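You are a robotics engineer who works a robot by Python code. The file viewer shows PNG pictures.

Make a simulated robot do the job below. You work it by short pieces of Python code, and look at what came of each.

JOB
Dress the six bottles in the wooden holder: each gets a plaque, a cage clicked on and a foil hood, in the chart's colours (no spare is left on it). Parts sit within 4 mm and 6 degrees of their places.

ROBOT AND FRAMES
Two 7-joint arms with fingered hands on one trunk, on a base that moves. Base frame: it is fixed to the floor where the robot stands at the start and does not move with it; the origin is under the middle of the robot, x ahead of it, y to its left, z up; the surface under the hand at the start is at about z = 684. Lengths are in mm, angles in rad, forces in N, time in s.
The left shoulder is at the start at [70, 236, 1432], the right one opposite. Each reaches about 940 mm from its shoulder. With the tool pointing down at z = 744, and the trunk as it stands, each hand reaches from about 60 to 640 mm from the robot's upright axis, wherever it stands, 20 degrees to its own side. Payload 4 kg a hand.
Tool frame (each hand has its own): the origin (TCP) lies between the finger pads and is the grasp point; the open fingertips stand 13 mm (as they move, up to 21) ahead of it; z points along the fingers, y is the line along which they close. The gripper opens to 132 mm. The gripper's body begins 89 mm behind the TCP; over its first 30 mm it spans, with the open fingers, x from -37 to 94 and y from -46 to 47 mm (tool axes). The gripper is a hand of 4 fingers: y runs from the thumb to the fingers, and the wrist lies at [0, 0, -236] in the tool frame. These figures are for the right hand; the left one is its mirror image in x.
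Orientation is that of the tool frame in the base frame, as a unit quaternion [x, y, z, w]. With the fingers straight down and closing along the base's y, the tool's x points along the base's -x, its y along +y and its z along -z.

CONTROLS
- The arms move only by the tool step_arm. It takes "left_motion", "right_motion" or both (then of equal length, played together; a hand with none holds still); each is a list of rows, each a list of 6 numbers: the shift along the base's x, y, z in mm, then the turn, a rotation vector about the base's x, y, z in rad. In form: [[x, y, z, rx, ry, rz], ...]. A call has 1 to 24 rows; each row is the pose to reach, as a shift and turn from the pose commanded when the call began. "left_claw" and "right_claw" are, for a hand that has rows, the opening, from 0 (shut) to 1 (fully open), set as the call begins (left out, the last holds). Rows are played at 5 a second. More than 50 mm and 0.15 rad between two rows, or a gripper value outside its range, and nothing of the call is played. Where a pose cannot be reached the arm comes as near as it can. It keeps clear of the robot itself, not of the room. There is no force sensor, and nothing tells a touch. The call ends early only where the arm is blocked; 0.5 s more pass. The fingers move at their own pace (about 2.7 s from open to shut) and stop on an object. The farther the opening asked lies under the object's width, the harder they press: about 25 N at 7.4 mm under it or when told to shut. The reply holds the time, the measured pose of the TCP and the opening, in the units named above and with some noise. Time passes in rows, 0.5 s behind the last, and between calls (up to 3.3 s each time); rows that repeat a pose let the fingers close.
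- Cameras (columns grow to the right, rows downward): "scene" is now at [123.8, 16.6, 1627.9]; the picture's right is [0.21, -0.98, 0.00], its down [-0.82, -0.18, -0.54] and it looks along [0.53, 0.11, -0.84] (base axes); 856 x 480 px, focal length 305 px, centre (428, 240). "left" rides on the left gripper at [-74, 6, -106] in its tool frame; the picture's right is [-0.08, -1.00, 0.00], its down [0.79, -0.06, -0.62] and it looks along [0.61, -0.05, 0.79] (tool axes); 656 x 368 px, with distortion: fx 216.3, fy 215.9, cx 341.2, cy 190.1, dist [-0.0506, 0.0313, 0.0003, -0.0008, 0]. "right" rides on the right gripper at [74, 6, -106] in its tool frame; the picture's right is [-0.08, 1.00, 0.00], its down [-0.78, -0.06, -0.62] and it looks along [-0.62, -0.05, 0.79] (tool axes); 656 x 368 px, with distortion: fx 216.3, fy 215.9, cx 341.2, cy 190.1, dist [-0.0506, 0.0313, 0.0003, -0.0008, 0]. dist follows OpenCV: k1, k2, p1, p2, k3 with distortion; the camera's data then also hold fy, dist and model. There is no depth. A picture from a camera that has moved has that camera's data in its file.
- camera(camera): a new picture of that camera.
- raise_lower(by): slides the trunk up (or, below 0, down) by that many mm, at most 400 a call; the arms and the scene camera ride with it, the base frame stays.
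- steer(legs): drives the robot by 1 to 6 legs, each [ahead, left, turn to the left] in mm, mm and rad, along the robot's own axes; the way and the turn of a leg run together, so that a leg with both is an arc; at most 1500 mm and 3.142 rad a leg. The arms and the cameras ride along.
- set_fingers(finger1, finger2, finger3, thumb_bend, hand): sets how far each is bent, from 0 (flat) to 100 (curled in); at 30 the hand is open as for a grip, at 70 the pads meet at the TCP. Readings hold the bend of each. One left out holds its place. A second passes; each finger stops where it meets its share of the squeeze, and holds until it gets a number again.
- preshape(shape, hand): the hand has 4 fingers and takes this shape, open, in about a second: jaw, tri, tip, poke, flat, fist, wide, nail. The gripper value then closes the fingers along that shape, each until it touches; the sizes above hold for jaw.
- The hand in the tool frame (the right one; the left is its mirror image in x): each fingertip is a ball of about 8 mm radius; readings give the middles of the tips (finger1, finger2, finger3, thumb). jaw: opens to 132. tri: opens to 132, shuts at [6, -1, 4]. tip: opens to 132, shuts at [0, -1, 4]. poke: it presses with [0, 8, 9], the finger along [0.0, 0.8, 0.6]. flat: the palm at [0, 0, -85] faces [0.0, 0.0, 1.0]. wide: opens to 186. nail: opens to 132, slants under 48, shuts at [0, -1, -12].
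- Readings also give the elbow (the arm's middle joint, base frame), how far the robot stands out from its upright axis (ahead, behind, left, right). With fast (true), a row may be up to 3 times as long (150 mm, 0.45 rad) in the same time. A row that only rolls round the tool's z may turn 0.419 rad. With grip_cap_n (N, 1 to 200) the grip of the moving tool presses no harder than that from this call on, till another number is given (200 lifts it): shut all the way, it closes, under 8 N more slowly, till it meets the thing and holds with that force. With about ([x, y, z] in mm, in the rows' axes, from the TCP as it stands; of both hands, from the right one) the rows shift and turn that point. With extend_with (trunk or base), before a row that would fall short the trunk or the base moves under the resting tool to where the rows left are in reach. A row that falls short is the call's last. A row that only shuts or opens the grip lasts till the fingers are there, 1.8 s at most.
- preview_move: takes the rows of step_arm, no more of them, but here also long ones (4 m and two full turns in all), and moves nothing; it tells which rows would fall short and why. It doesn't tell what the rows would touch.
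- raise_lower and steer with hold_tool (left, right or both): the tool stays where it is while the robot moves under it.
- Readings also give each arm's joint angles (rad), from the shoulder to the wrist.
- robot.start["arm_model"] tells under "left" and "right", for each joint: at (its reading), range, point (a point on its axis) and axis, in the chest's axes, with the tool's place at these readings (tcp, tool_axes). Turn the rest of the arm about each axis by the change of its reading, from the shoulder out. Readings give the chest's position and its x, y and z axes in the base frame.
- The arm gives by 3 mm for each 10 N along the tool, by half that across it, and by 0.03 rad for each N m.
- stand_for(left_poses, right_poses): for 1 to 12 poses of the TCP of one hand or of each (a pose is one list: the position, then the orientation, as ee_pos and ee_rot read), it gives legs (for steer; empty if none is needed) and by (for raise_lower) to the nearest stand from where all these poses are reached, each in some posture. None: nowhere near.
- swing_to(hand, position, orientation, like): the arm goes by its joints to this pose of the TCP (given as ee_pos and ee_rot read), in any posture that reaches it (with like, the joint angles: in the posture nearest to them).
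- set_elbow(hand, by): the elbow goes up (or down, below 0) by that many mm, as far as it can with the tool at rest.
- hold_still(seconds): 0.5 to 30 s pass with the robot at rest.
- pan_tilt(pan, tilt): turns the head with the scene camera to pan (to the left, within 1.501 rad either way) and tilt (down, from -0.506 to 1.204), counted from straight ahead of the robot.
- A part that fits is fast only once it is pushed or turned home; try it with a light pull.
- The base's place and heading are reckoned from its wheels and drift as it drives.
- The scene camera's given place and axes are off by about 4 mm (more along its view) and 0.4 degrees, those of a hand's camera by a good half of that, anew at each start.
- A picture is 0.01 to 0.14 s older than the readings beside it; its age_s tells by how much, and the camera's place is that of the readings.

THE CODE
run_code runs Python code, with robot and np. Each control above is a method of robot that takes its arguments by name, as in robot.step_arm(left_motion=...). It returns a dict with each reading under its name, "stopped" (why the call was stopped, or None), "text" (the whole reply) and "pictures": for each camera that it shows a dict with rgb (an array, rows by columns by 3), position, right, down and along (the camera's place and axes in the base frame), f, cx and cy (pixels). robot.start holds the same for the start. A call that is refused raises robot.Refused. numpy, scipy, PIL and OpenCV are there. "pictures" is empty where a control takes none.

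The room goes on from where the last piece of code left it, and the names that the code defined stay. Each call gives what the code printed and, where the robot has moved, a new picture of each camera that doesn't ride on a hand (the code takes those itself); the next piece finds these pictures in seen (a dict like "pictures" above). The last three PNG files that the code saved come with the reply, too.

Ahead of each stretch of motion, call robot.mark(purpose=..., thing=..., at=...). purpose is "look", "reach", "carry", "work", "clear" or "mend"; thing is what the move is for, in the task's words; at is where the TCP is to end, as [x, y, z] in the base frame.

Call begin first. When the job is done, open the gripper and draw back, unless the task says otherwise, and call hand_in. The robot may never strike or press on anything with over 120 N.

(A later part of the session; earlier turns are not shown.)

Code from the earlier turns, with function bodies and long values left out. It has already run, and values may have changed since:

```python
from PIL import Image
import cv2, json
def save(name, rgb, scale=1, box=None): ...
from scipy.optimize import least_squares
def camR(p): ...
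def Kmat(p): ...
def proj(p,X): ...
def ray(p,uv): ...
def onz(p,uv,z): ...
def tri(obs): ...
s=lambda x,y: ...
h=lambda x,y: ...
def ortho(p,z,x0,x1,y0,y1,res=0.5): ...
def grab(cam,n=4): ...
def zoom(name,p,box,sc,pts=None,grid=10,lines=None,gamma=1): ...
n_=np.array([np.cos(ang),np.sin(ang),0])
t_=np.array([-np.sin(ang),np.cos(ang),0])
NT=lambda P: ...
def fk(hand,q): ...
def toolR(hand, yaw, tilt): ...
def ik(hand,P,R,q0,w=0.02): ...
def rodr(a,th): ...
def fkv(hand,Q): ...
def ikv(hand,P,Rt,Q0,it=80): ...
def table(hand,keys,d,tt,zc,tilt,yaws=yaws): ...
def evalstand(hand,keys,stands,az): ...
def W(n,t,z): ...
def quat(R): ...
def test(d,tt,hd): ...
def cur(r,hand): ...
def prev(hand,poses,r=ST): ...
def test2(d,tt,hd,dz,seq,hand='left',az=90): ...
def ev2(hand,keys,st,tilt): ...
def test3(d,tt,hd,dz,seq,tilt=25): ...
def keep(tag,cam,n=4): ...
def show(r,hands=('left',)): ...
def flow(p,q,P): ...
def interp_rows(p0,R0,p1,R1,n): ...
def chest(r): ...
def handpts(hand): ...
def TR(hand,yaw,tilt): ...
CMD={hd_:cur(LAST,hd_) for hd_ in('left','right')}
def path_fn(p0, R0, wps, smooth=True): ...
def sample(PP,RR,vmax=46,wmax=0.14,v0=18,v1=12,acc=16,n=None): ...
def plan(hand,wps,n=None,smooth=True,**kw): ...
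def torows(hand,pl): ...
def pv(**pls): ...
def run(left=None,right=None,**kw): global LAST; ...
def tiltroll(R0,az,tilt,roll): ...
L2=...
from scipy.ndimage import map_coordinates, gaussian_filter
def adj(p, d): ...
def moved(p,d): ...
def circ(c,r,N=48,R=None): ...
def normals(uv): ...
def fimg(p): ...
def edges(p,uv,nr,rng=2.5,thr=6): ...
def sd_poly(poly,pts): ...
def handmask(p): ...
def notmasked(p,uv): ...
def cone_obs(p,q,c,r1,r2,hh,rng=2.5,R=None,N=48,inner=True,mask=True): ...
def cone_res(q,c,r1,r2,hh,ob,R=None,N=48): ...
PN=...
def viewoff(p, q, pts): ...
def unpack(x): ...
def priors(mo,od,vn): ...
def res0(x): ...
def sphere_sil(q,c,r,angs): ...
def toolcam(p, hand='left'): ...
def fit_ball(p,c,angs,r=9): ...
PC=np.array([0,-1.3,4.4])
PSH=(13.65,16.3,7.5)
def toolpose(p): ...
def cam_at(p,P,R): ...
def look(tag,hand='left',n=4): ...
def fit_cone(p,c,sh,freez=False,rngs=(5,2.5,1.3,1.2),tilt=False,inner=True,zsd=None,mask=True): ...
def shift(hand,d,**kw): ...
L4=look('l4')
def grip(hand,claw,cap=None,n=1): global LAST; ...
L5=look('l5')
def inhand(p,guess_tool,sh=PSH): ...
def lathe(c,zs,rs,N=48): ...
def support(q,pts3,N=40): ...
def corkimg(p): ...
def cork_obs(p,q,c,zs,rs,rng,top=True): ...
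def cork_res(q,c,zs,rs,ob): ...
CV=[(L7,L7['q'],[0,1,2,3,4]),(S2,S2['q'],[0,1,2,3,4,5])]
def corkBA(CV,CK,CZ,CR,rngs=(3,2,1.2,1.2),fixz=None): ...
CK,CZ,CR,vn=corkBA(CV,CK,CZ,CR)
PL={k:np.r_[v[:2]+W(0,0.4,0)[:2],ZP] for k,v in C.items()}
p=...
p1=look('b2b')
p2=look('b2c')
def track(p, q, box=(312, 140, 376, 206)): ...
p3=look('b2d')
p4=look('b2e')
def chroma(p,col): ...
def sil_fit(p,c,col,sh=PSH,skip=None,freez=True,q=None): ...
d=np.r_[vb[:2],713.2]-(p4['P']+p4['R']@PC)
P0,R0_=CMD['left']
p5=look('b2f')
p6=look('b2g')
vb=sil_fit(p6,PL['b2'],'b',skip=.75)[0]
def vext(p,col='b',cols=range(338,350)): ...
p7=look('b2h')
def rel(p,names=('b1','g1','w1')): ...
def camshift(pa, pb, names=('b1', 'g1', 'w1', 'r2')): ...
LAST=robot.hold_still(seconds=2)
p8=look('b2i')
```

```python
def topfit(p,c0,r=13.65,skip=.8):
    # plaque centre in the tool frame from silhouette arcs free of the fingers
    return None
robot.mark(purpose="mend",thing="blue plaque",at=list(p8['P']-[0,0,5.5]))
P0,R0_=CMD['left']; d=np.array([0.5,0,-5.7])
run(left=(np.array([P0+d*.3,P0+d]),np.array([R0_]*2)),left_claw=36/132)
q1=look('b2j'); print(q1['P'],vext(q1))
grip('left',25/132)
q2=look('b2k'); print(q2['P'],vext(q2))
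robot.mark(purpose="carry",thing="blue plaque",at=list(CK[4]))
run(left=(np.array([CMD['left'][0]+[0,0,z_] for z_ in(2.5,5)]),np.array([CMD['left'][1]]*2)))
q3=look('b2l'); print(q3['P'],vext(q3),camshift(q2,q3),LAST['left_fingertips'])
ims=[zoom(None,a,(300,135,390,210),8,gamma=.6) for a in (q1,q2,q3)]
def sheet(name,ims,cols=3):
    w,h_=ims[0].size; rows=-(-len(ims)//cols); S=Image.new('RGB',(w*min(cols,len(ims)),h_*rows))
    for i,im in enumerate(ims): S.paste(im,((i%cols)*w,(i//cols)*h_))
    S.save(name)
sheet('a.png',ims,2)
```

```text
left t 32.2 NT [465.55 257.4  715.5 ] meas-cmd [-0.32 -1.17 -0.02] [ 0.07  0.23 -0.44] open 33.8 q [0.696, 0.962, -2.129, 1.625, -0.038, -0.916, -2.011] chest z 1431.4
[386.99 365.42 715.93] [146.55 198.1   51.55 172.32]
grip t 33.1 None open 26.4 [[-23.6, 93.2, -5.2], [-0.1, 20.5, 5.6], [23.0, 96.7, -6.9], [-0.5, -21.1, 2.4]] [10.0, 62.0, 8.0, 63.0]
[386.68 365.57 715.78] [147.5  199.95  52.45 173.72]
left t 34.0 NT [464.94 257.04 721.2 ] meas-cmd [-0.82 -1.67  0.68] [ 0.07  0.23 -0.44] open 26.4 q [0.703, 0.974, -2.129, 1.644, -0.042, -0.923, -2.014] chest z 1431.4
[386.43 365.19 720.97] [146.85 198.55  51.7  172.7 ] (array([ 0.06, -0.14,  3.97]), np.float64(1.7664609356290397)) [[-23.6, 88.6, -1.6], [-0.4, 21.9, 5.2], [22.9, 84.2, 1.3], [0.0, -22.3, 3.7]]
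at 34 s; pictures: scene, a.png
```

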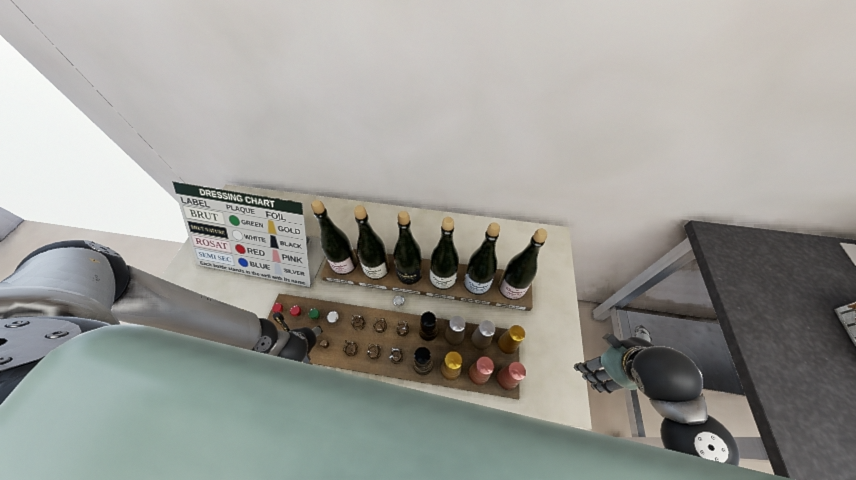

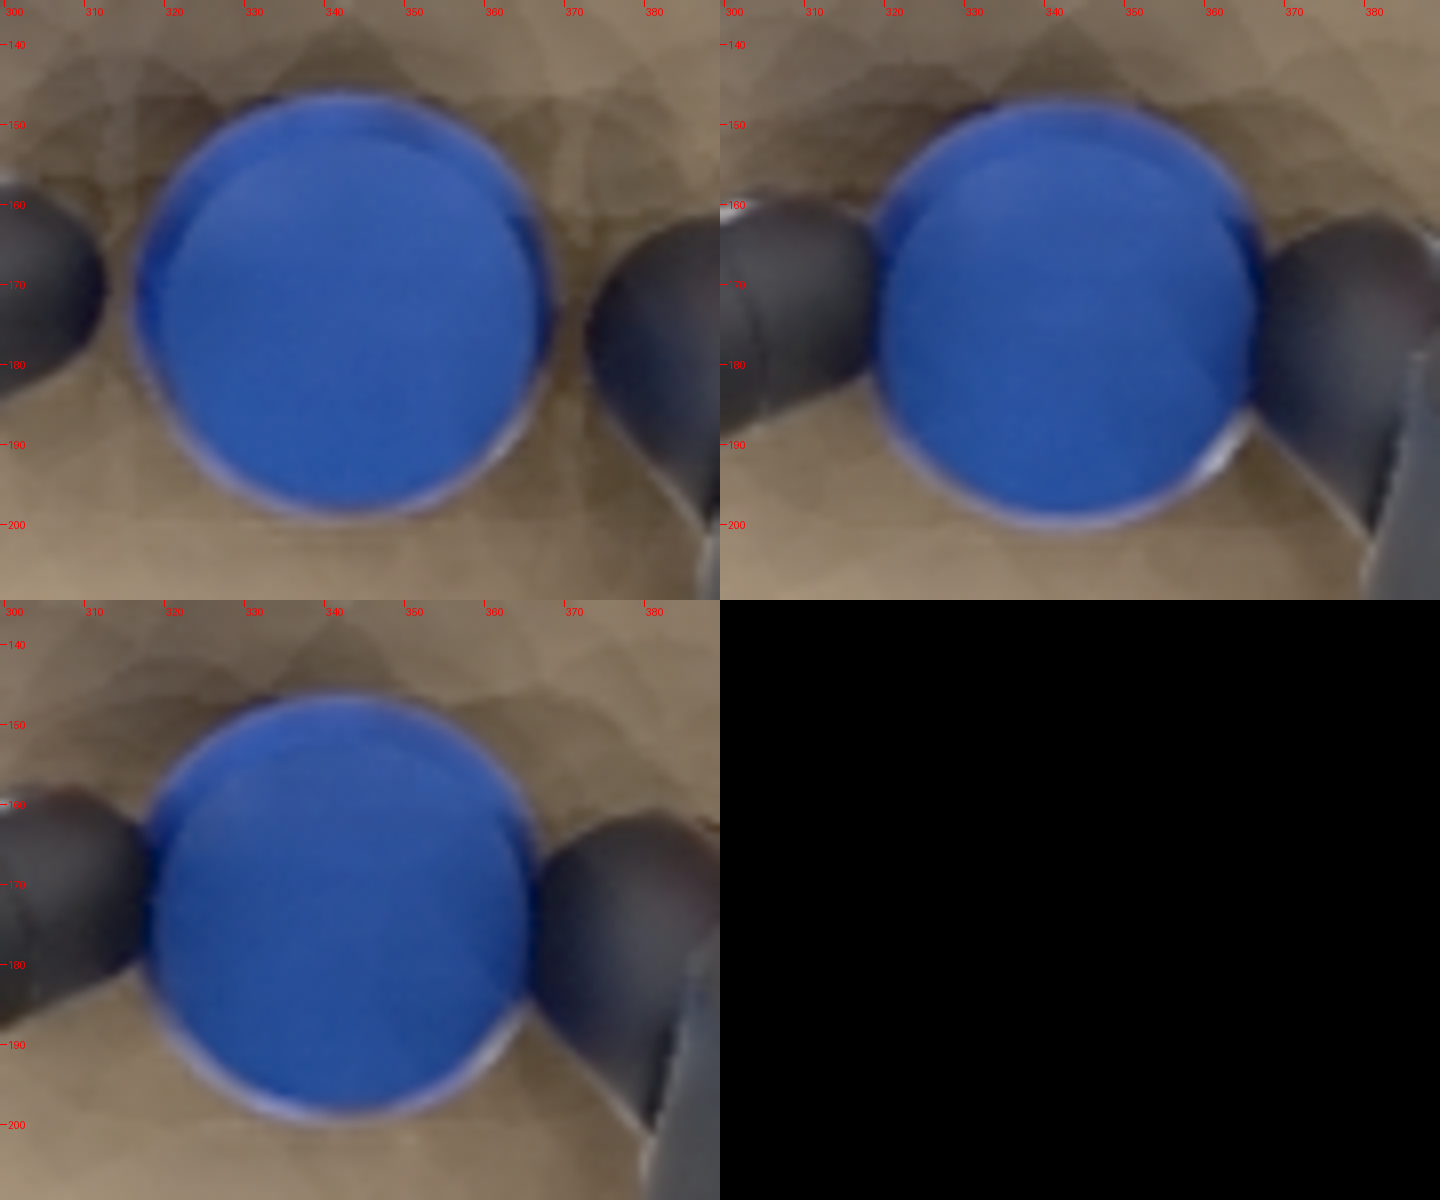

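```python
ims=[]
for i in range(4):
    LAST=robot.hold_still(seconds=1.2)
    a=look('b2m%d'%i,n=3); print(LAST['time_s'],vext(a),LAST['left_opening'],LAST['left_bend'],LAST['left_fingertips'])
    ims.append(zoom(None,a,(240,100,420,240),4,gamma=.6))
    if abs(vext(a)[2]-51.9)>1.3: break
sheet('a.png',ims,2)
```

```text
35.2 [146.6  198.35  51.75 172.48] 26.0 [7.0, 61.0, 10.0, 62.0] [[-22.6, 95.7, -6.9], [-0.4, 21.9, 5.2], [23.9, 93.4, -5.5], [0.0, -22.3, 3.7]]
36.4 [146.65 198.4   51.75 172.52] 26.0 [12.0, 61.0, 10.0, 62.0] [[-23.1, 93.5, -4.9], [-0.4, 21.9, 5.2], [23.9, 93.4, -5.5], [0.0, -22.3, 3.7]]
37.6 [146.85 198.3   51.45 172.58] 25.4 [19.0, 62.0, 14.0, 63.0] [[-23.3, 86.8, -0.5], [-0.4, 21.9, 5.2], [22.9, 90.0, -1.7], [0.0, -22.3, 3.7]]
38.8 [146.8  198.45  51.65 172.62] 25.4 [10.0, 62.0, 15.0, 63.0] [[-23.0, 93.0, -3.7], [-0.6, 21.1, 5.7], [23.0, 90.6, -3.5], [0.0, -22.3, 3.7]]
at 39 s; pictures: scene, a.png
```

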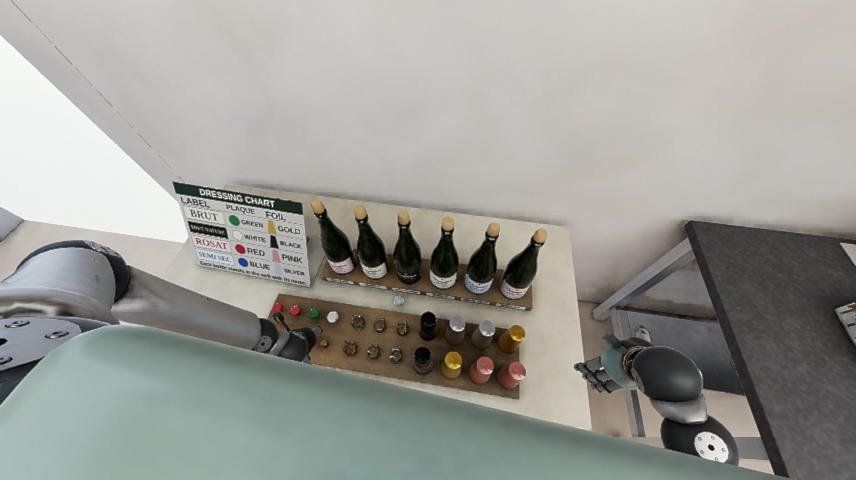

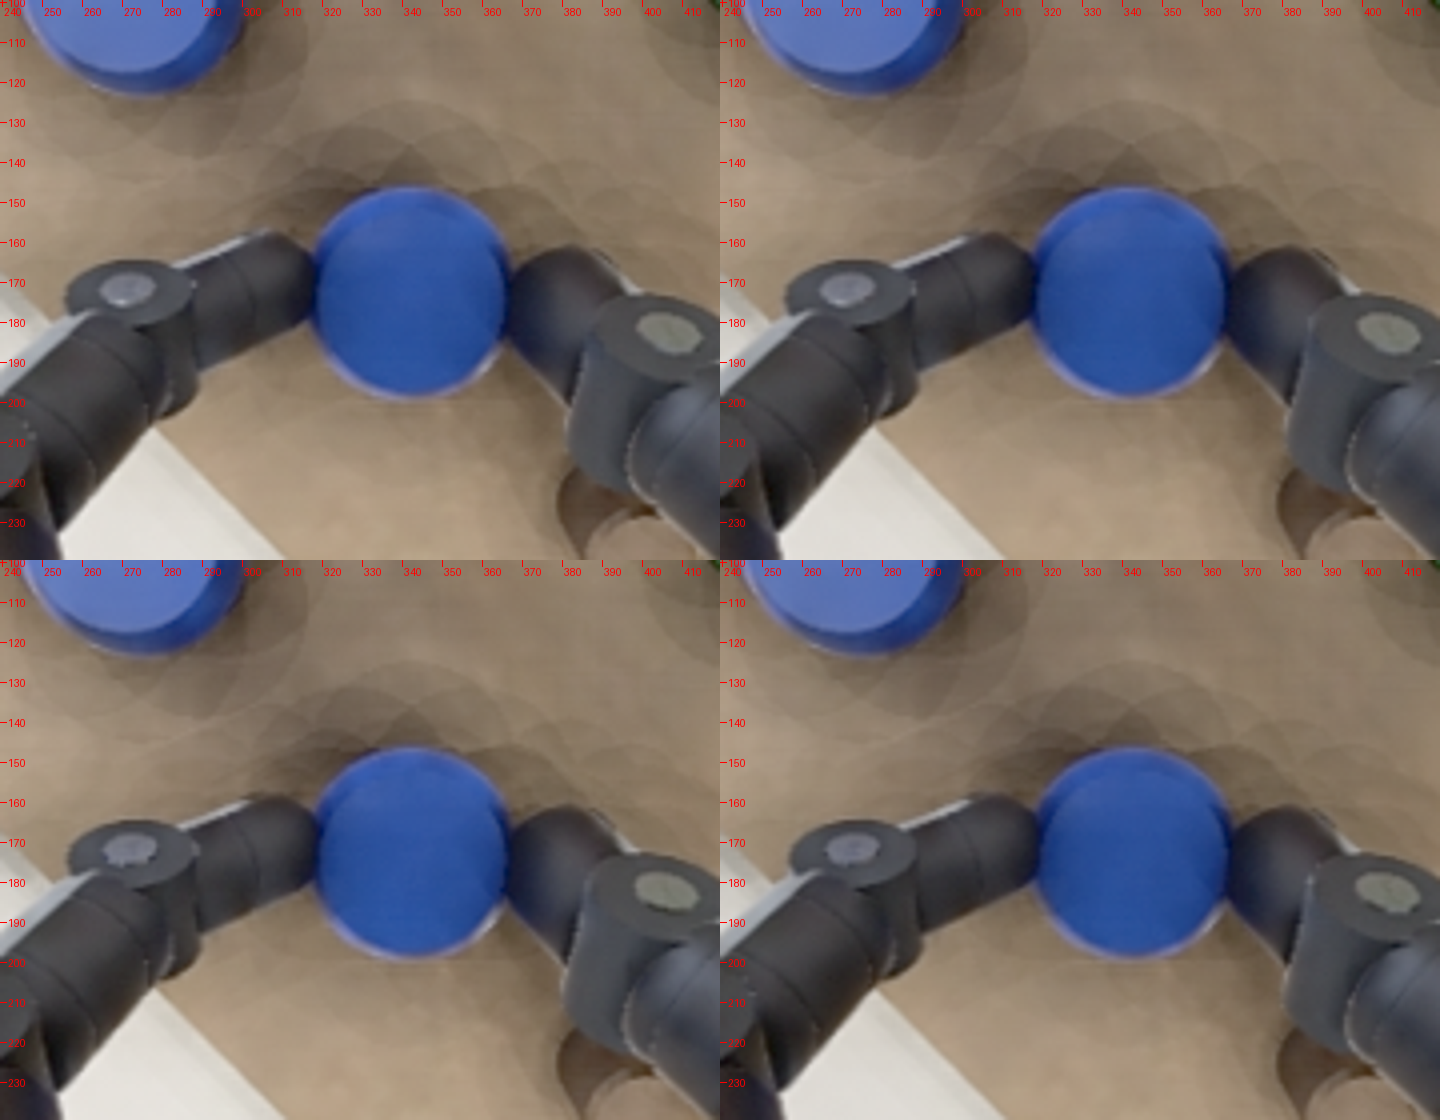

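```python
def held(p,col,depth_top):
    # in-hand centre of the plaque's top, at a known height over the TCP
    c=p['P']+p['R']@np.array([0,-1.3,4.4]); c[2]=p['P'][2]+depth_top
    v=sil_fit(p,c,col,sh=PSC[col],skip=.85,freez=False)[0]; return p['R'].T@(v-p['P'])
PSC={'b':(13.3,15.9,7.5),'g':(13.3,15.9,7.5),'r':(13.3,15.9,7.5),'w':PSH}
print(held(a,'b',4.3))
pl=plan('left',[(CMD['left'][0]+[0,0,35],CMD['left'][1]),(W(510,170,860),TR('left',25,25))],vmax=32,wmax=.1,v0=8,acc=8)
run(left=pl)
a=look('b2n',n=3); print(vext(a),LAST['left_bend'],LAST['left_fingertips'],held(a,'b',4.3))
zoom('a.png',a,(240,100,420,240),5,gamma=.6)
```

```text
[-3.7  -0.47 -3.03]
left t 41.1 NT [509.23 170.2  860.8 ] meas-cmd [-0.79 -0.    0.8 ] [-0.01  0.47 -0.09] open 25.4 q [0.913, 1.154, -2.033, 2.122, -0.29, -1.093, -2.274] chest z 1431.7
[146.8  199.1   52.3  172.95] [14.0, 62.0, 14.0, 63.0] [[-22.6, 90.2, -3.2], [-0.6, 21.1, 5.7], [23.2, 90.0, -3.2], [0.0, -22.3, 3.7]] [-3.55 -0.4  -3.1 ]
at 41 s; pictures: scene, a.png
```

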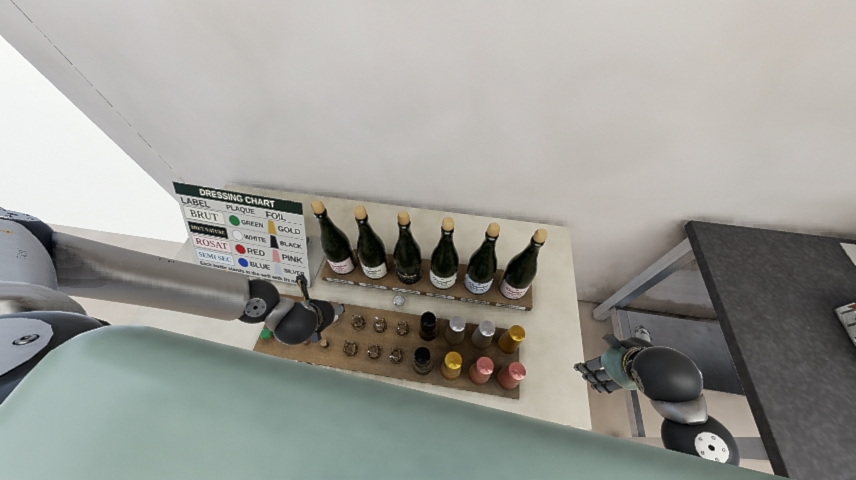

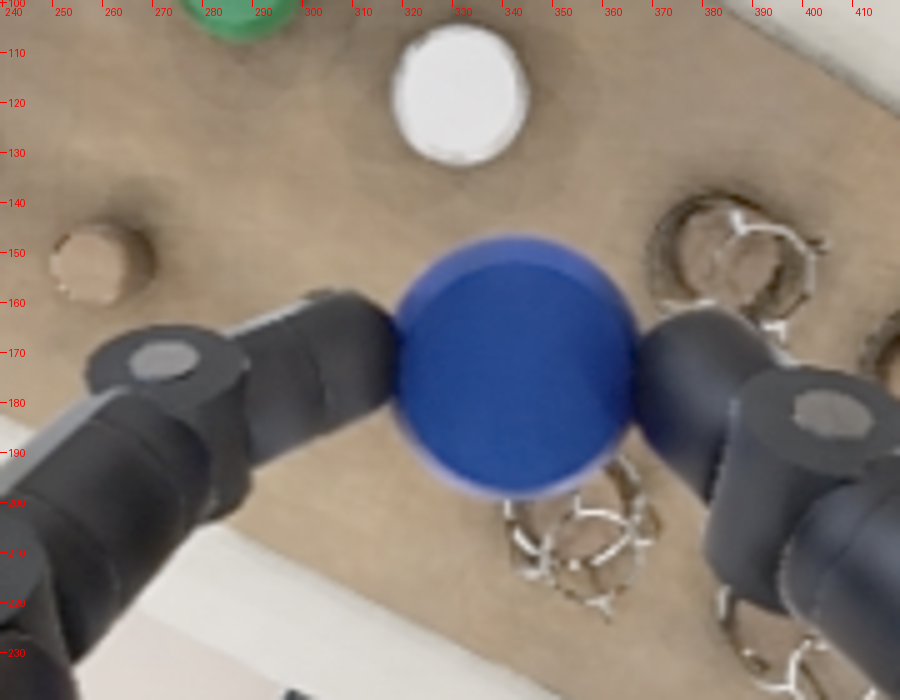

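```python
def AZ(yaw): return W(np.cos(np.radians(yaw)),np.sin(np.radians(yaw)),0)
yw=-45; pre=CK[4]-AZ(yw)*40+[0,0,25]
pl=plan('left',[(W(580,40,1000),TR('left',-5,25)),(W(640,-130,1055),TR('left',-32,25)),(pre,TR('left',yw,25))],vmax=36,wmax=.11,v0=10,acc=10)
if pv(left=pl):
    run(left=pl)
    L8=look('b5pre'); print(vext(L8),LAST['left_bend'],held(L8,'b',4.3))
    zoom('a.png',L8,(0,0,656,368),2,grid=50,lines=[support(L8['q'],lathe(c_,CZ,CR))[0] for c_ in CK[3:]])
```

```text
preview 17 rows: ok
left t 45.8 NT [ 698.33 -201.1  1055.9 ] meas-cmd [ 0.78 -0.47  0.26] [ 0.15  0.29 -0.26] open 26.8 q [1.492, 0.377, -1.752, 1.803, -1.025, -0.38, -2.545] chest z 1431.2
[147.   198.95  51.95 172.98] [7.0, 62.0, 9.0, 62.0] [-3.58 -0.6  -3.09]
at 46 s; pictures: scene, a.png
```

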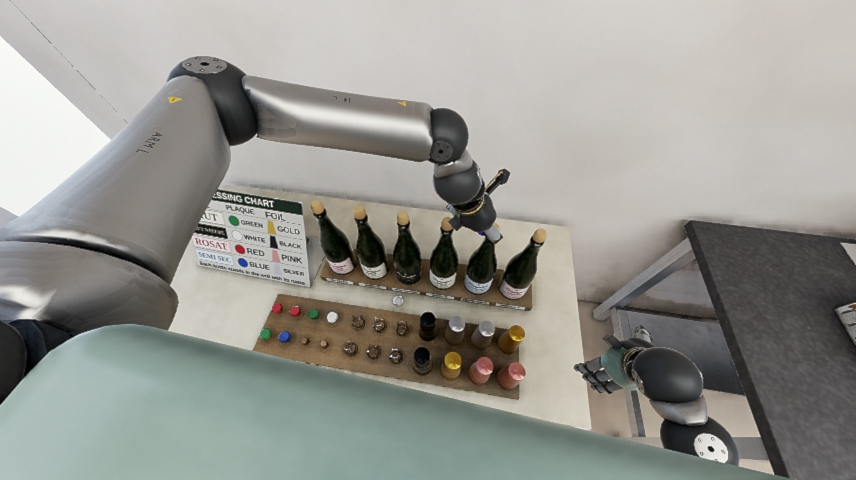

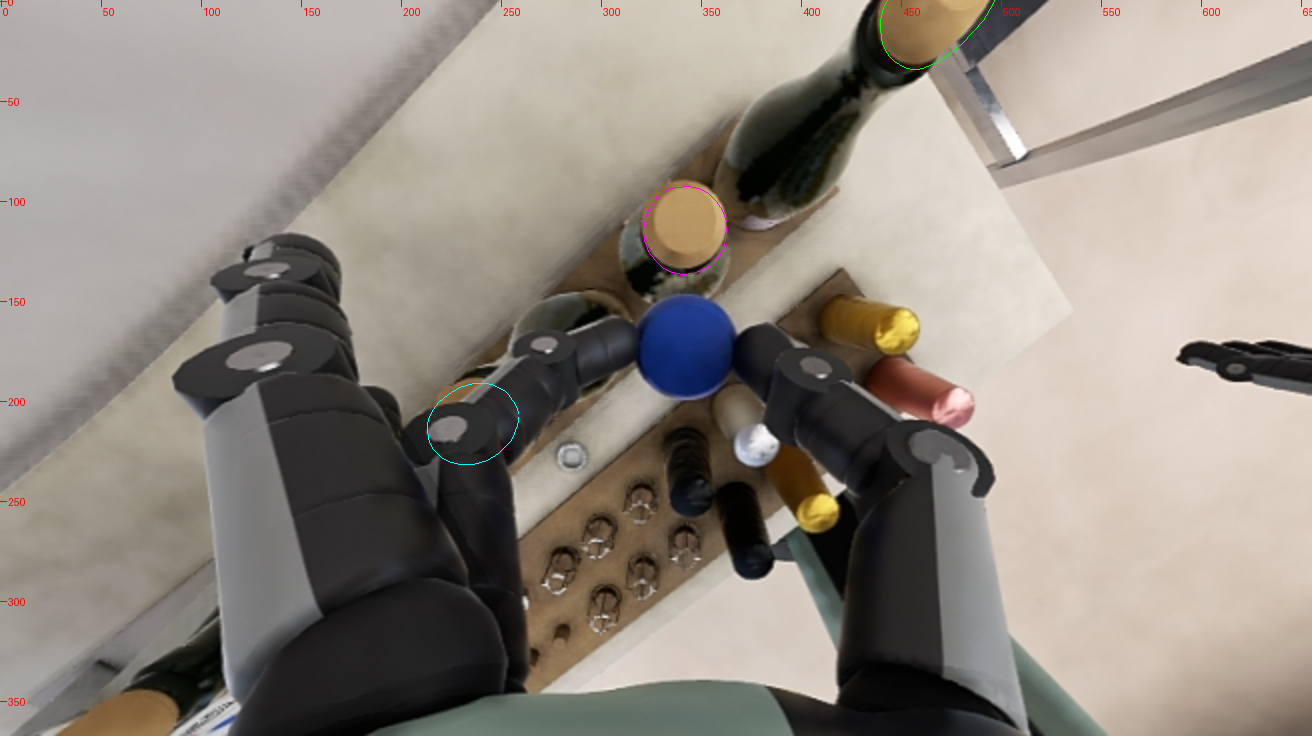

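```python
def fit_cork(p,c,freez=False):
    v=np.array(c,float); z0=v[2]; q=p['q']
    for g in (5,2,1.2,1.2):
        ob=cork_obs(p,q,v,CZ,CR,g,top=g<2)
        s_=least_squares(lambda v:np.r_[cork_res(q,v,CZ,CR,ob)/.4,(v[2]-z0)/(30 if freez and g<3 else .01)],v,loss='soft_l1'); v=s_.x
    return v,np.std(s_.fun)*.4
print([NT(fit_cork(L8,CK[4],fz)[0]) for fz in (0,1)])
CK2,CZ2,CR2,vn=corkBA(CV+[(L8,L8['q'],[4])],CK,CZ,CR,rngs=(4,2,1.2)); print(NT(CK2),vn)
c5=fit_cork(L8,CK2[4])[0]; G=held(L8,'b',4.3)
tg=c5+[0,0,1+14]-L8['R']@G
P0,R0_=CMD['left']; d=tg-L8['P']
run(left=plan('left',[(P0+d*[.7,.7,.3],R0_),(P0+d,R0_)],vmax=22,v0=8,v1=6,acc=8))
L9=look('b5over'); G=held(L9,'b',4.3); print('cork - plaque',c5-(L9['P']+L9['R']@G))
zoom('a.png',L9,(220,0,520,260),5,lines=[support(L9['q'],lathe(c_,CZ,CR))[0] for c_ in [c5,CK2[5]]])
```

```text
[array([[ 727.83, -229.8 , 1030.64]]), array([[ 727.89, -229.91, 1029.66]])]
sd z,xy [0.9  1.12 1.44 0.93 0.94] rms 0.49034321708875606
[[ 729.57  218.58 1029.71]
 [ 729.04  106.39 1029.71]
 [ 728.33   -5.83 1029.71]
 [ 727.84 -117.96 1029.71]
 [ 727.33 -229.82 1029.71]
 [ 726.72 -342.56 1029.71]] [[-0.02 -0.6   0.18 -0.38  0.03 -0.08]
 [ 0.02  1.5  -0.26 -0.13  0.01 -0.01]
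 [ 0.14  0.38 -0.26 -0.07  0.06  0.02]]
left t 47.1 NT [ 727.96 -228.02 1039.8 ] meas-cmd [ 1.33 -0.82 -0.27] [ 0.04  0.32 -0.29] open 26.8 q [1.47, 0.286, -1.763, 1.627, -0.981, -0.342, -2.621] chest z 1431.2
cork - plaque [ -0.81  -0.21 -14.25]
at 47 s; pictures: scene, a.png
```

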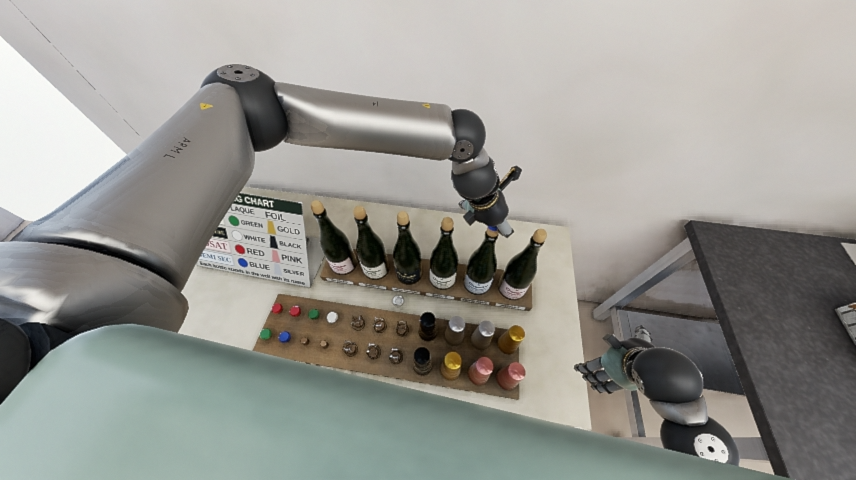

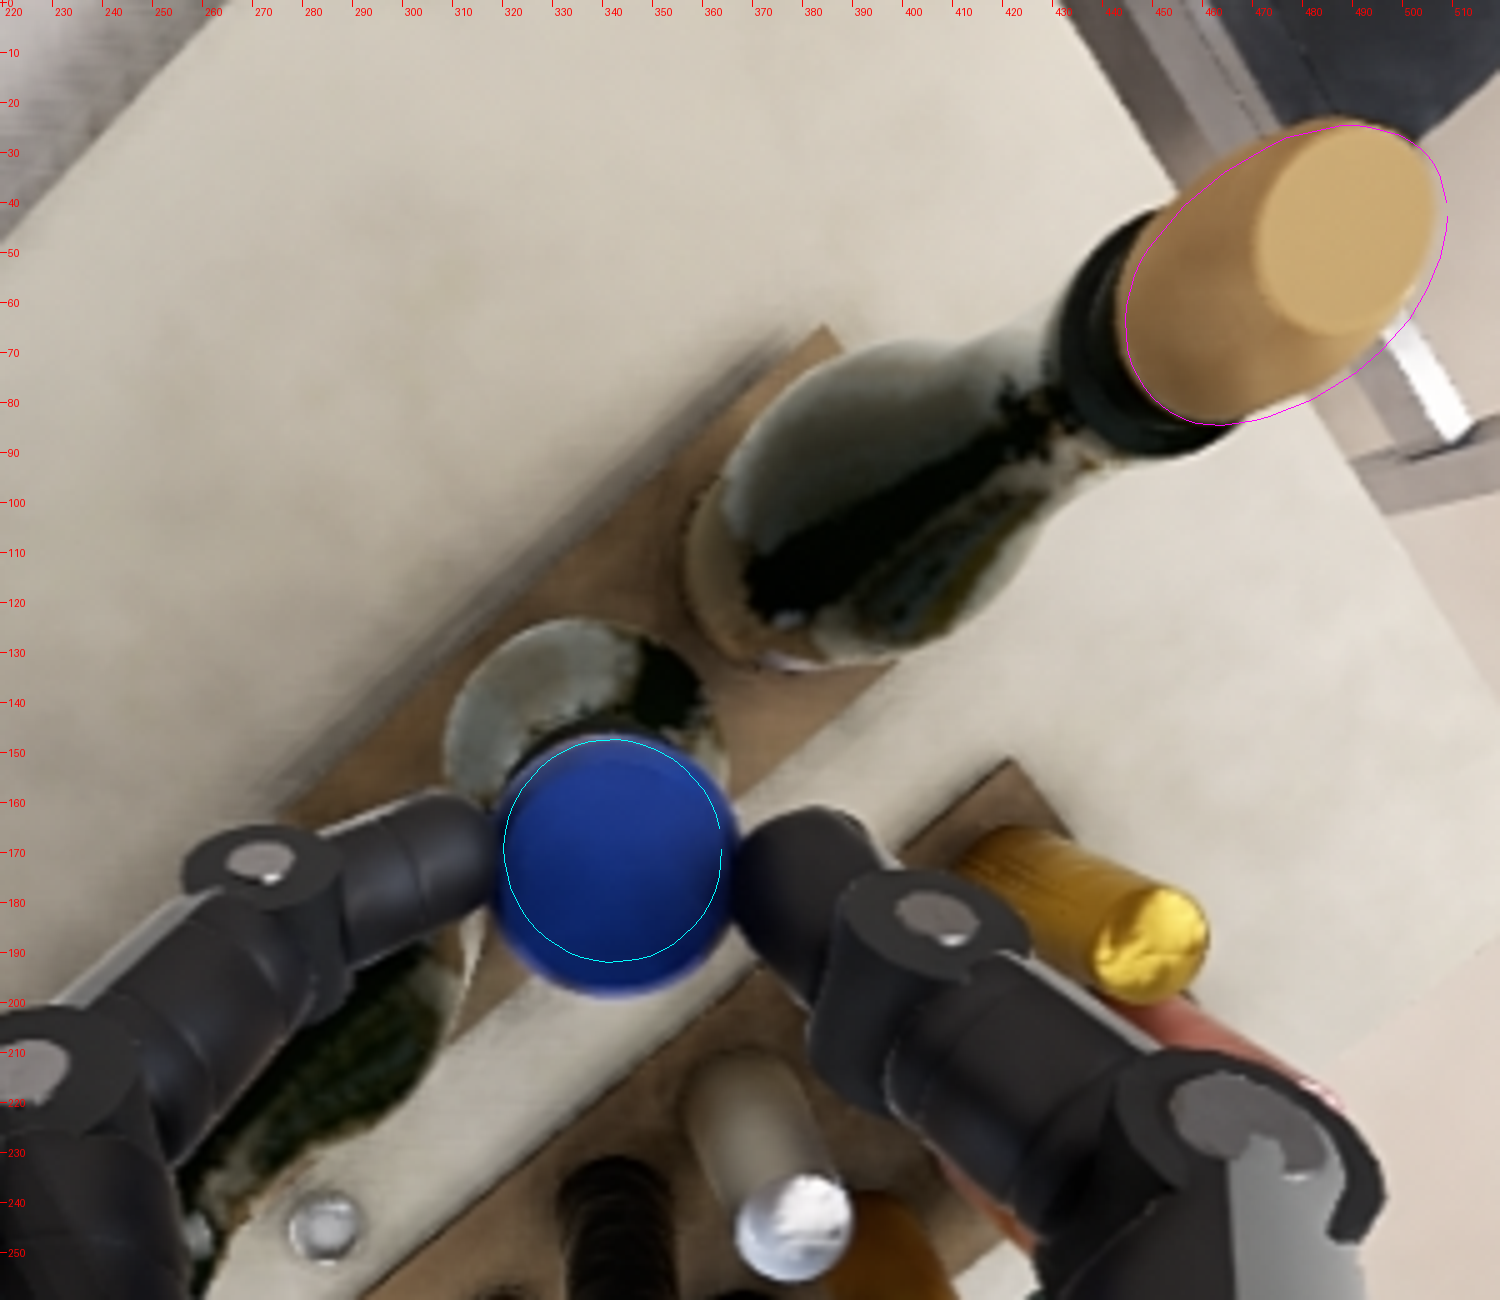

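```python
CK=CK2.copy(); CZ,CR=CZ2,CR2; print(NT(fit_cork(L9,CK[5])[0]),NT(fit_cork(L9,CK[5],1)[0]))
d=np.array([-0.6,-0.1,-11.3])
run(left=shift('left',d,vmax=6,v0=8,v1=6))
a=look('b5down'); print(vext(a),held(a,'b',4.3),LAST['left_fingertips'])
robot.mark(purpose="clear",thing="blue plaque",at=list(a['P']))
grip('left',46/132)
L10=look('b5rel'); v,e=sil_fit(L10,c5+[0,0,1],'b',sh=PSC['b']); print(NT(v),e,vext(L10))
sheet('a.png',[zoom(None,x_,(280,115,410,220),6,gamma=.6) for x_ in (a,L10)],2)
```

```text
[[ 728.03 -341.93 1029.71]] [[ 727.97 -342.38 1029.08]]
left t 48.0 NT [ 726.58 -227.77 1029.4 ] meas-cmd [ 0.53 -0.82  0.63] [-0.04  0.08 -0.2 ] open 26.2 q [1.452, 0.284, -1.773, 1.621, -0.958, -0.358, -2.634] chest z 1431.3
[146.55 198.55  52.   172.55] [-3.85 -0.32 -2.95] [[-22.4, 84.4, 0.5], [0.7, 20.1, 4.0], [22.3, 84.6, -0.2], [0.4, -22.5, 3.5]]
grip t 49.5 None open 45.7 [[-22.6, 102.5, -11.5], [-0.2, 31.6, 5.1], [22.9, 102.4, -11.9], [0.3, -33.3, 3.7]] [1.0, 56.0, 2.0, 56.0]
[[ 727.71 -229.59 1034.14]] 0.26726392325931125 [144.75 197.9   53.15 171.32]
at 50 s; pictures: scene, a.png
```

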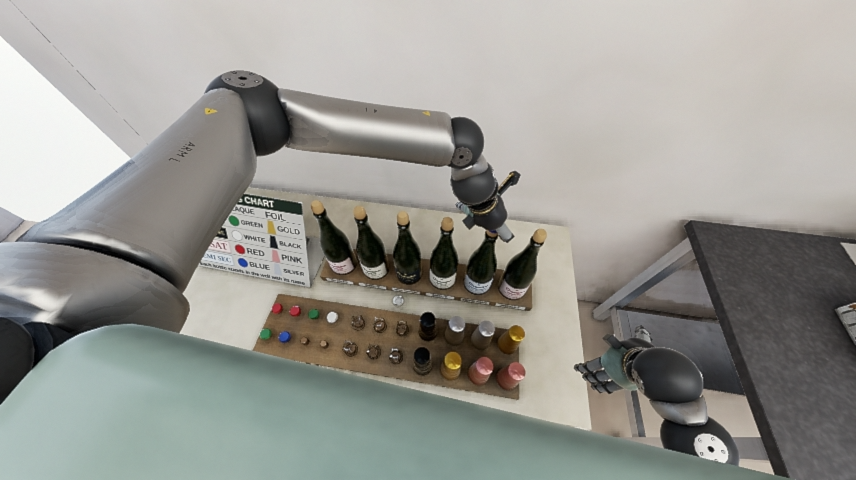

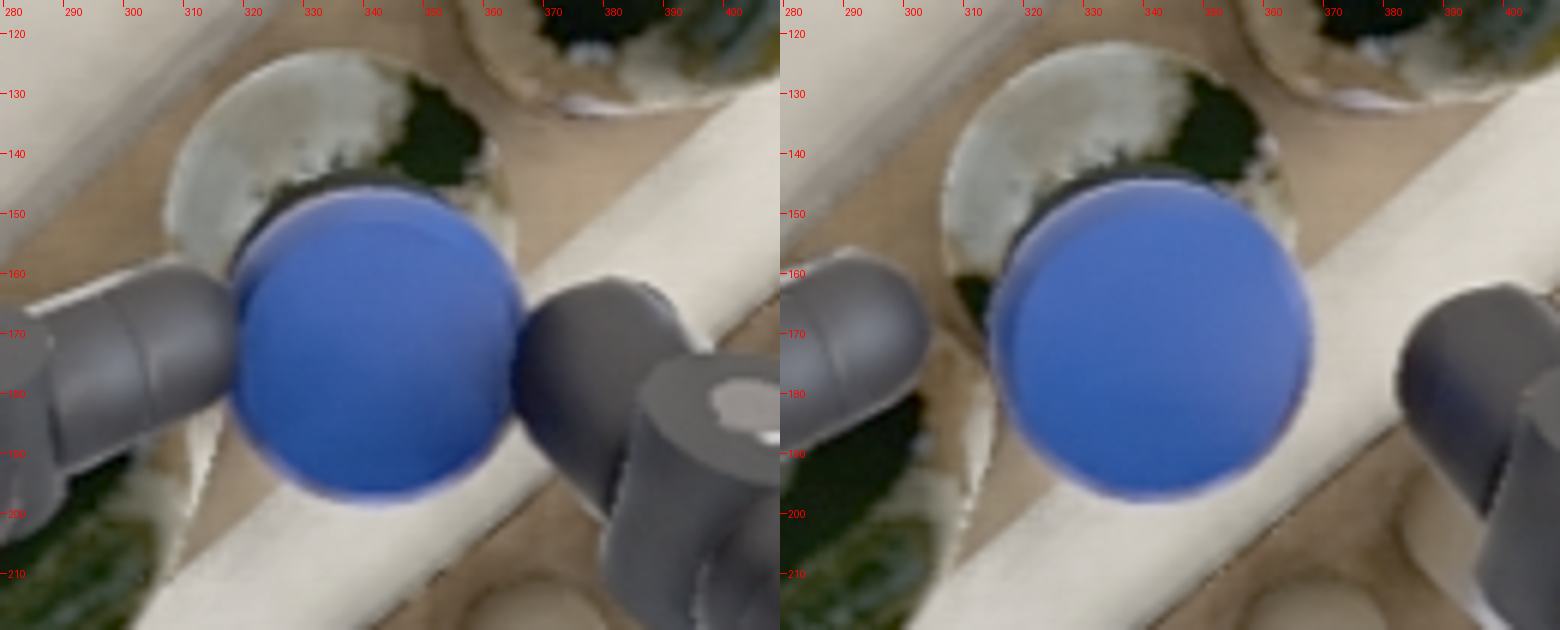

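```python
qt=cam_at(L2,np.zeros(3),np.eye(3))
def onx(uv,x):
    d=ray(qt,uv)[0]; o=qt['position']; return o+d*(x-o[0])/d[0]
print('f2 DIP',onx((255,172),-9),'f2 PIP(56)',onx((207,218),-10),'f1 DIP',onx((127,135),-32),'f1 PIP',onx((137,176),-33),'th IP',onx((424,184),-10),'th MCP',onx((490,232),-12))
print('closed f2 DIP',onx((274,171),-9),'PIP',onx((226,213),-10),'th',onx((407,182),-10))
```

```text
f2 DIP [ -9.    44.99 -12.74] f2 PIP(56) [-10.    52.42 -47.09] f1 DIP [-32.    86.21 -26.24] f1 PIP [-33.    62.44 -53.4 ] th IP [-10.   -41.89 -15.41] th MCP [-12.   -58.13 -48.58]
closed f2 DIP [ -9.    35.82 -10.77] PIP [-10.    46.54 -43.86] th [-10.   -33.06 -14.59]
at 50 s; pictures: none, as the robot has not moved
```

```python
def chains(op,spare=(100,88)):
    y=op/2+8.2
    ch=[([(0,y,5),(0,y+14.5,-12),(0,y*.45+37,-46),(0,30,-88)],[8.3,10,11,12]),([(0,-y-1.5,4),(0,-y-11.5,-15),(0,-y*.55-41,-48),(0,-35,-88)],[9.6,11,13,14])]
    for yy in spare:
        zz=np.interp(yy,[74,88,100,103],[5,-1,-10,-12.5])
        for x_ in(-23,23): ch.append(([(x_,yy,zz),(x_,yy-np.interp(yy,[74,103],[2,15]),zz-np.interp(yy,[74,103],[22,16])),(x_,np.interp(yy,[74,103],[58,63]),-53),(x_,30,-88)],[8.3,10,11,12]))
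    pts=[];rs=[]
    for c_,r_ in ch:
        c_=np.array(c_,float)
        for i in range(3):
            for f in np.linspace(0,1,6): pts.append(c_[i]*(1-f)+c_[i+1]*f); rs.append(r_[i]*(1-f)+r_[i+1]*f)
    for x_ in (-22,0,22):
        for y_ in(-30,0,30): pts.append([x_,y_,-104]); rs.append(16)
    pts+= [[-76,6,-108],[-60,6,-115]]; rs+=[19,19]
    return np.array(pts,float),np.array(rs)
def clearance(P,R,obst,op=44,hand='left',**kw):
    pts,rs=chains(op,**kw)
    if hand=='right': pts=pts*[-1,1,1]
    X=P+pts@R.T; best=(1e9,None)
    for nm,(c_,r_) in obst.items():
        dr=np.linalg.norm(X[:,:2]-c_[:2],axis=1)-r_; dz=X[:,2]-c_[2]
        d=np.where((dr<0)&(dz<0),np.maximum(dr,dz),np.hypot(np.maximum(dr,0),np.maximum(dz,0)))-rs
        if d.min()<best[0]: best=(d.min(),nm)
    return best
GONE={'w2','b2'}
def trayobs(ex):
    o={k:(v-[0,0,1] ,11) if k in GONE else (v,16) for k,v in PL.items() if k!=ex}
    for n0 in(466,546):
        for t0 in(120,50,-20): o['cage%d_%d'%(n0,t0)]=(W(n0,t0,735),21)
    return o
for k in('g2','g1','r2','r1'):
    print(k,' '.join('%d:%.0f'%(y,clearance(np.r_[PL[k][:2],711.9]-TR('left',y,25)@PC,TR('left',y,25),trayobs(k))[0]) for y in range(10,101,5)))
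    if k=='g2': GONE.add('g2')
GONE={'w2','b2'}
```

```text
g2 10:-3 15:-3 20:-2 25:0 30:2 35:4 40:7 45:10 50:13 55:17 60:20 65:23 70:23 75:20 80:18 85:16 90:14 95:13 100:13
g1 10:-3 15:-3 20:-2 25:-8 30:-12 35:-16 40:-17 45:-11 50:-4 55:-1 60:-4 65:-8 70:-11 75:-10 80:-5 85:0 90:4 95:0 100:-4
r2 10:-3 15:-3 20:-2 25:-3 30:-8 35:-12 40:-12 45:-6 50:2 55:-3 60:-8 65:-12 70:-14 75:-14 80:-10 85:-5 90:-0 95:-2 100:-4
r1 10:-3 15:-3 20:-2 25:-1 30:2 35:4 40:6 45:9 50:6 55:1 60:-4 65:-8 70:-11 75:-9 80:-5 85:1 90:3 95:-3 100:-9
at 50 s; pictures: none, as the robot has not moved
```

```python
GONE={'w2','b2','g2','r1'}
for k in('r2','g1'):
  for tl in (0,8,15,25):
    print(k,tl,' '.join('%d:%.0f/%.0f'%(y,*[clearance(np.r_[PL[k][:2],711.9]-TR('left',y,tl)@PC,TR('left',y,tl),trayobs(k),op=42,spare=sp)[0] for sp in((101,),(88,))]) for y in range(10,101,5)))
  GONE.add(k)
GONE={'w2','b2'}
```

```text
r2 0 10:-0/-0 15:1/1 20:3/3 25:6/4 30:3/-4 35:-0/-10 40:-0/-10 45:-0/-6 50:3/1 55:3/2 60:-0/-6 65:-0/-10 70:-0/-10 75:2/-11 80:4/-10 85:6/-6 90:9/-0 95:6/-6 100:4/-10
r2 8 10:-1/-1 15:0/0 20:2/2 25:4/2 30:-0/-5 35:-4/-11 40:-4/-12 45:-3/-6 50:2/2 55:4/1 60:3/-6 65:3/-7 70:2/-11 75:1/-12 80:2/-11 85:5/-6 90:9/-1 95:6/-6 100:5/-8
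r2 15 10:-1/-1 15:-1/-1 20:1/1 25:2/0 30:-3/-6 35:-7/-11 40:-7/-12 45:-5/-6 50:3/2 55:6/1 60:5/-5 65:2/-9 70:0/-12 75:-0/-13 80:1/-10 85:4/-5 90:9/-1 95:7/-5 100:2/-5
r2 25 10:-2/-2 15:-2/-2 20:-1/-1 25:-2/-3 30:-7/-8 35:-11/-11 40:-11/-12 45:-5/-6 50:4/2 55:4/-3 60:1/-8 65:-2/-12 70:-3/-14 75:-3/-14 80:-0/-10 85:4/-5 90:9/-0 95:3/-2 100:-3/-4
g1 0 10:-0/-0 15:1/1 20:3/3 25:5/-1 30:-1/-8 35:-1/-11 40:-1/-11 45:-1/-11 50:-1/-4 55:-0/-2 60:-1/-10 65:-1/-11 70:-1/-11 75:-1/-10 80:4/-6 85:10/-1 90:14/4 95:10/-2 100:8/-6
g1 8 10:-1/-1 15:0/0 20:2/2 25:2/-3 30:-4/-9 35:-5/-14 40:-5/-14 45:-5/-11 50:-3/-3 55:2/-3 60:2/-8 65:2/-8 70:2/-8 75:2/-8 80:7/-6 85:10/-0 90:14/4 95:11/-1 100:5/-6
g1 15 10:-1/-1 15:-1/-1 20:1/1 25:-1/-4 30:-7/-10 35:-8/-15 40:-8/-17 45:-8/-11 50:-3/-3 55:4/-3 60:4/-5 65:4/-5 70:4/-9 75:4/-9 80:6/-6 85:9/0 90:14/4 95:9/-1 100:2/-4
g1 25 10:-2/-2 15:-2/-2 20:-1/-2 25:-6/-8 30:-10/-12 35:-12/-16 40:-12/-17 45:-10/-11 50:-2/-4 55:7/-1 60:5/-4 65:2/-8 70:1/-11 75:2/-10 80:5/-5 85:9/0 90:10/4 95:3/0 100:-3/-4
at 50 s; pictures: none, as the robot has not moved
```

```python
ZPINCH=711.9
def pick_plaque(k,yaw,name,via=None):
    col=k[0]; Rg=TR('left',yaw,25); tg=np.r_[PL[k][:2],ZPINCH]-Rg@PC
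    P0,R0_=CMD['left']; c_=NT(P0)[0]; y0=yawof(R0_)
    robot.mark(purpose="reach",thing=name,at=list(tg))
    mid=(P0+tg)/2; m=NT(mid)[0]
    wps=via or [(P0+[0,0,24]-n_*4,R0_),(W(650,c_[1]+.12*(PN[k][1]-c_[1]),1058),TR('left',y0+.15*(yaw-y0),25)),(W(565,c_[1]+.6*(PN[k][1]-c_[1]),935),TR('left',y0+.62*(yaw-y0),25))]
    pl=plan('left',wps+[(tg+[0,0,70],Rg),(tg+[0,0,20],Rg)])
    if not pv(left=pl) or not run(left=pl,left_claw=42/132): return None
    a=look(k+'hover'); v,e=sil_fit(a,PL[k],col,sh=PSC[col],freez=False); vz,_=sil_fit(a,PL[k],col,sh=PSC[col])
    print('hover',NT(v),e,'z by size',vz[2])
    d=np.r_[v[:2],ZPINCH]-(a['P']+a['R']@PC)
    run(left=shift('left',d,vmax=12,v0=10,v1=8))
    b=look(k+'at'); v,e=sil_fit(b,v,col,sh=PSC[col],freez=False); vz,_=sil_fit(b,v,col,sh=PSC[col])
    err=np.r_[v[:2],ZPINCH]-(b['P']+b['R']@PC); print('at: err',err,'z by size',vz[2],vext(b,col))
    return b,err
def yawof(R,hand='left'):
    z=R[:,2]; return np.degrees(np.arctan2(z@t_,z@n_))
print('ref size z',[sil_fit(a_,PL['b2'],'b',sh=PSC['b'])[0][2] for a_ in (p,p1,p5,q1)])
b,err=pick_plaque('g2',50,'green plaque')
zoom('a.png',b,(240,100,450,240),6,gamma=.6)
```

```text
ref size z [np.float64(720.2046197118607), np.float64(719.6297680806989), np.float64(720.4956179697225), np.float64(719.2871001791509)]
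preview 20 rows: ok
left t 54.5 NT [464.67 378.22 737.7 ] meas-cmd [-0.38 -0.79  1.81] [-0.09  0.02 -0.45] open 42.6 q [0.717, 1.168, -2.128, 1.567, -0.002, -0.698, -2.042] chest z 1431.6
hover [[467.34 380.67 720.  ]] 0.36836272225813477 z by size 719.813636735725
left t 55.6 NT [467.4  380.41 716.1 ] meas-cmd [0.67 0.05 2.45] [-0.09  0.02 -0.45] open 42.6 q [0.677, 1.101, -2.122, 1.466, 0.009, -0.661, -2.012] chest z 1431.6
at: err [-1.21 -1.13 -0.15] z by size 721.0826584956792 [149.65 201.9   52.25 175.78]
at 56 s; pictures: scene, a.png
```

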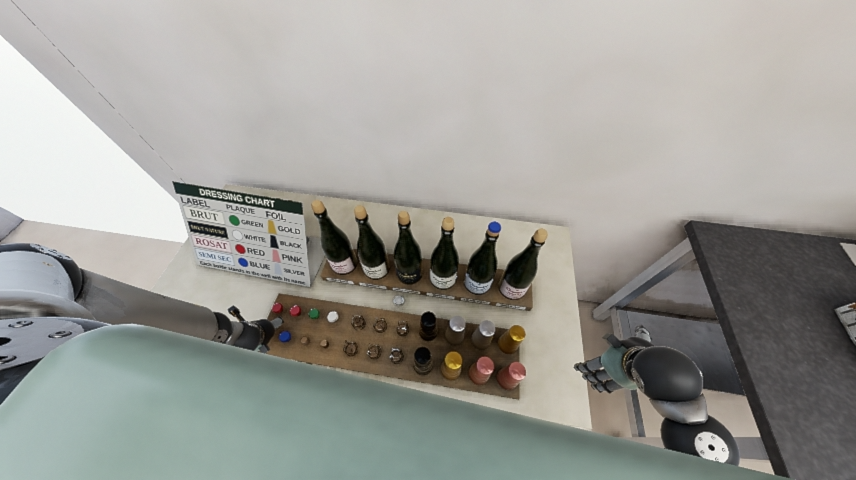

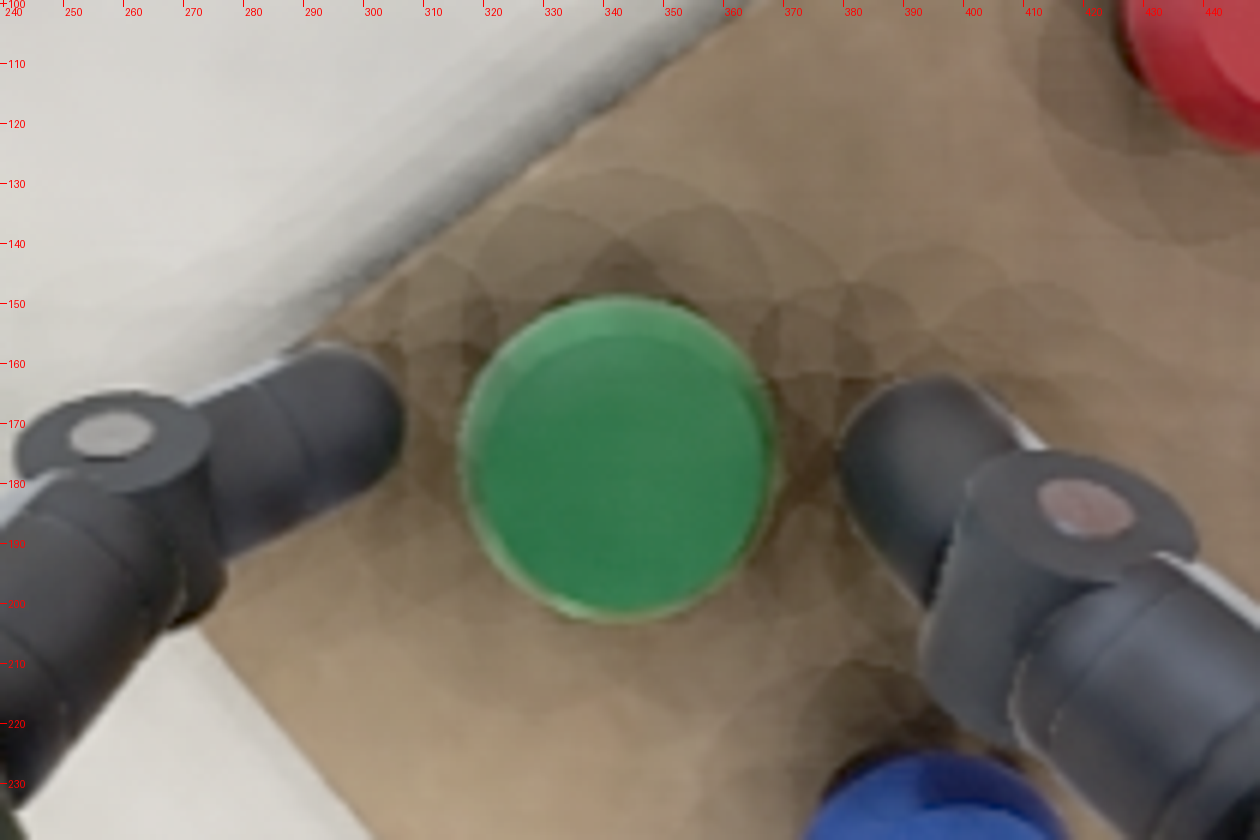

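```python
def close_lift(k,b,err,name,dest):
    col=k[0]
    ex=np.abs(err@b['R'][:,0]) ; 
    if np.linalg.norm(err[:2]-b['R'][:2,1]*(err@b['R'][:,1]))>0.9 or abs(err[2])>1.0 or np.linalg.norm(err)>2:
        run(left=shift('left',err))
    grip('left',25/132)
    robot.mark(purpose="carry",thing=name,at=list(dest))
    run(left=shift('left',[0,0,22],v0=8,acc=8,vmax=14))
    a=look(k+'lift'); print('held',held(a,col,4.3),vext(a,col),'size z-TCP',sil_fit(a,a['P']+a['R']@held(a,col,4.3),col,sh=PSC[col],skip=.85)[0][2]-a['P'][2],LAST['left_fingertips'][1::2])
    GONE.add(k); return a
a=close_lift('g2',b,err,'green plaque',CK[3])
zoom('a.png',a,(240,100,450,240),6,gamma=.6)
```

```text
left t 56.0 NT [465.16 379.33 714.1 ] meas-cmd [-0.02 -0.42  0.6 ] [-0.09  0.02 -0.45] open 42.6 q [0.675, 1.1, -2.122, 1.468, 0.012, -0.665, -2.012] chest z 1431.6
grip t 58.1 None open 27.4 [[-23.4, 79.5, 3.3], [-0.1, 19.7, 4.6], [23.4, 81.9, 2.4], [-1.5, -22.7, 2.4]] [26.0, 63.0, 22.0, 62.0]
left t 59.1 NT [464.87 379.82 736.3 ] meas-cmd [-0.42 -0.02  0.8 ] [-0.06  0.17 -0.41] open 27.4 q [0.709, 1.164, -2.119, 1.557, -0.002, -0.691, -2.044] chest z 1431.6
held [-3.03 -1.06 -3.34] [147.95 200.5   52.55 174.22] size z-TCP 5.820765405485417 [[-0.1, 19.7, 4.6], [-0.1, -22.7, 3.3]]
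at 59 s; pictures: scene, a.png
```

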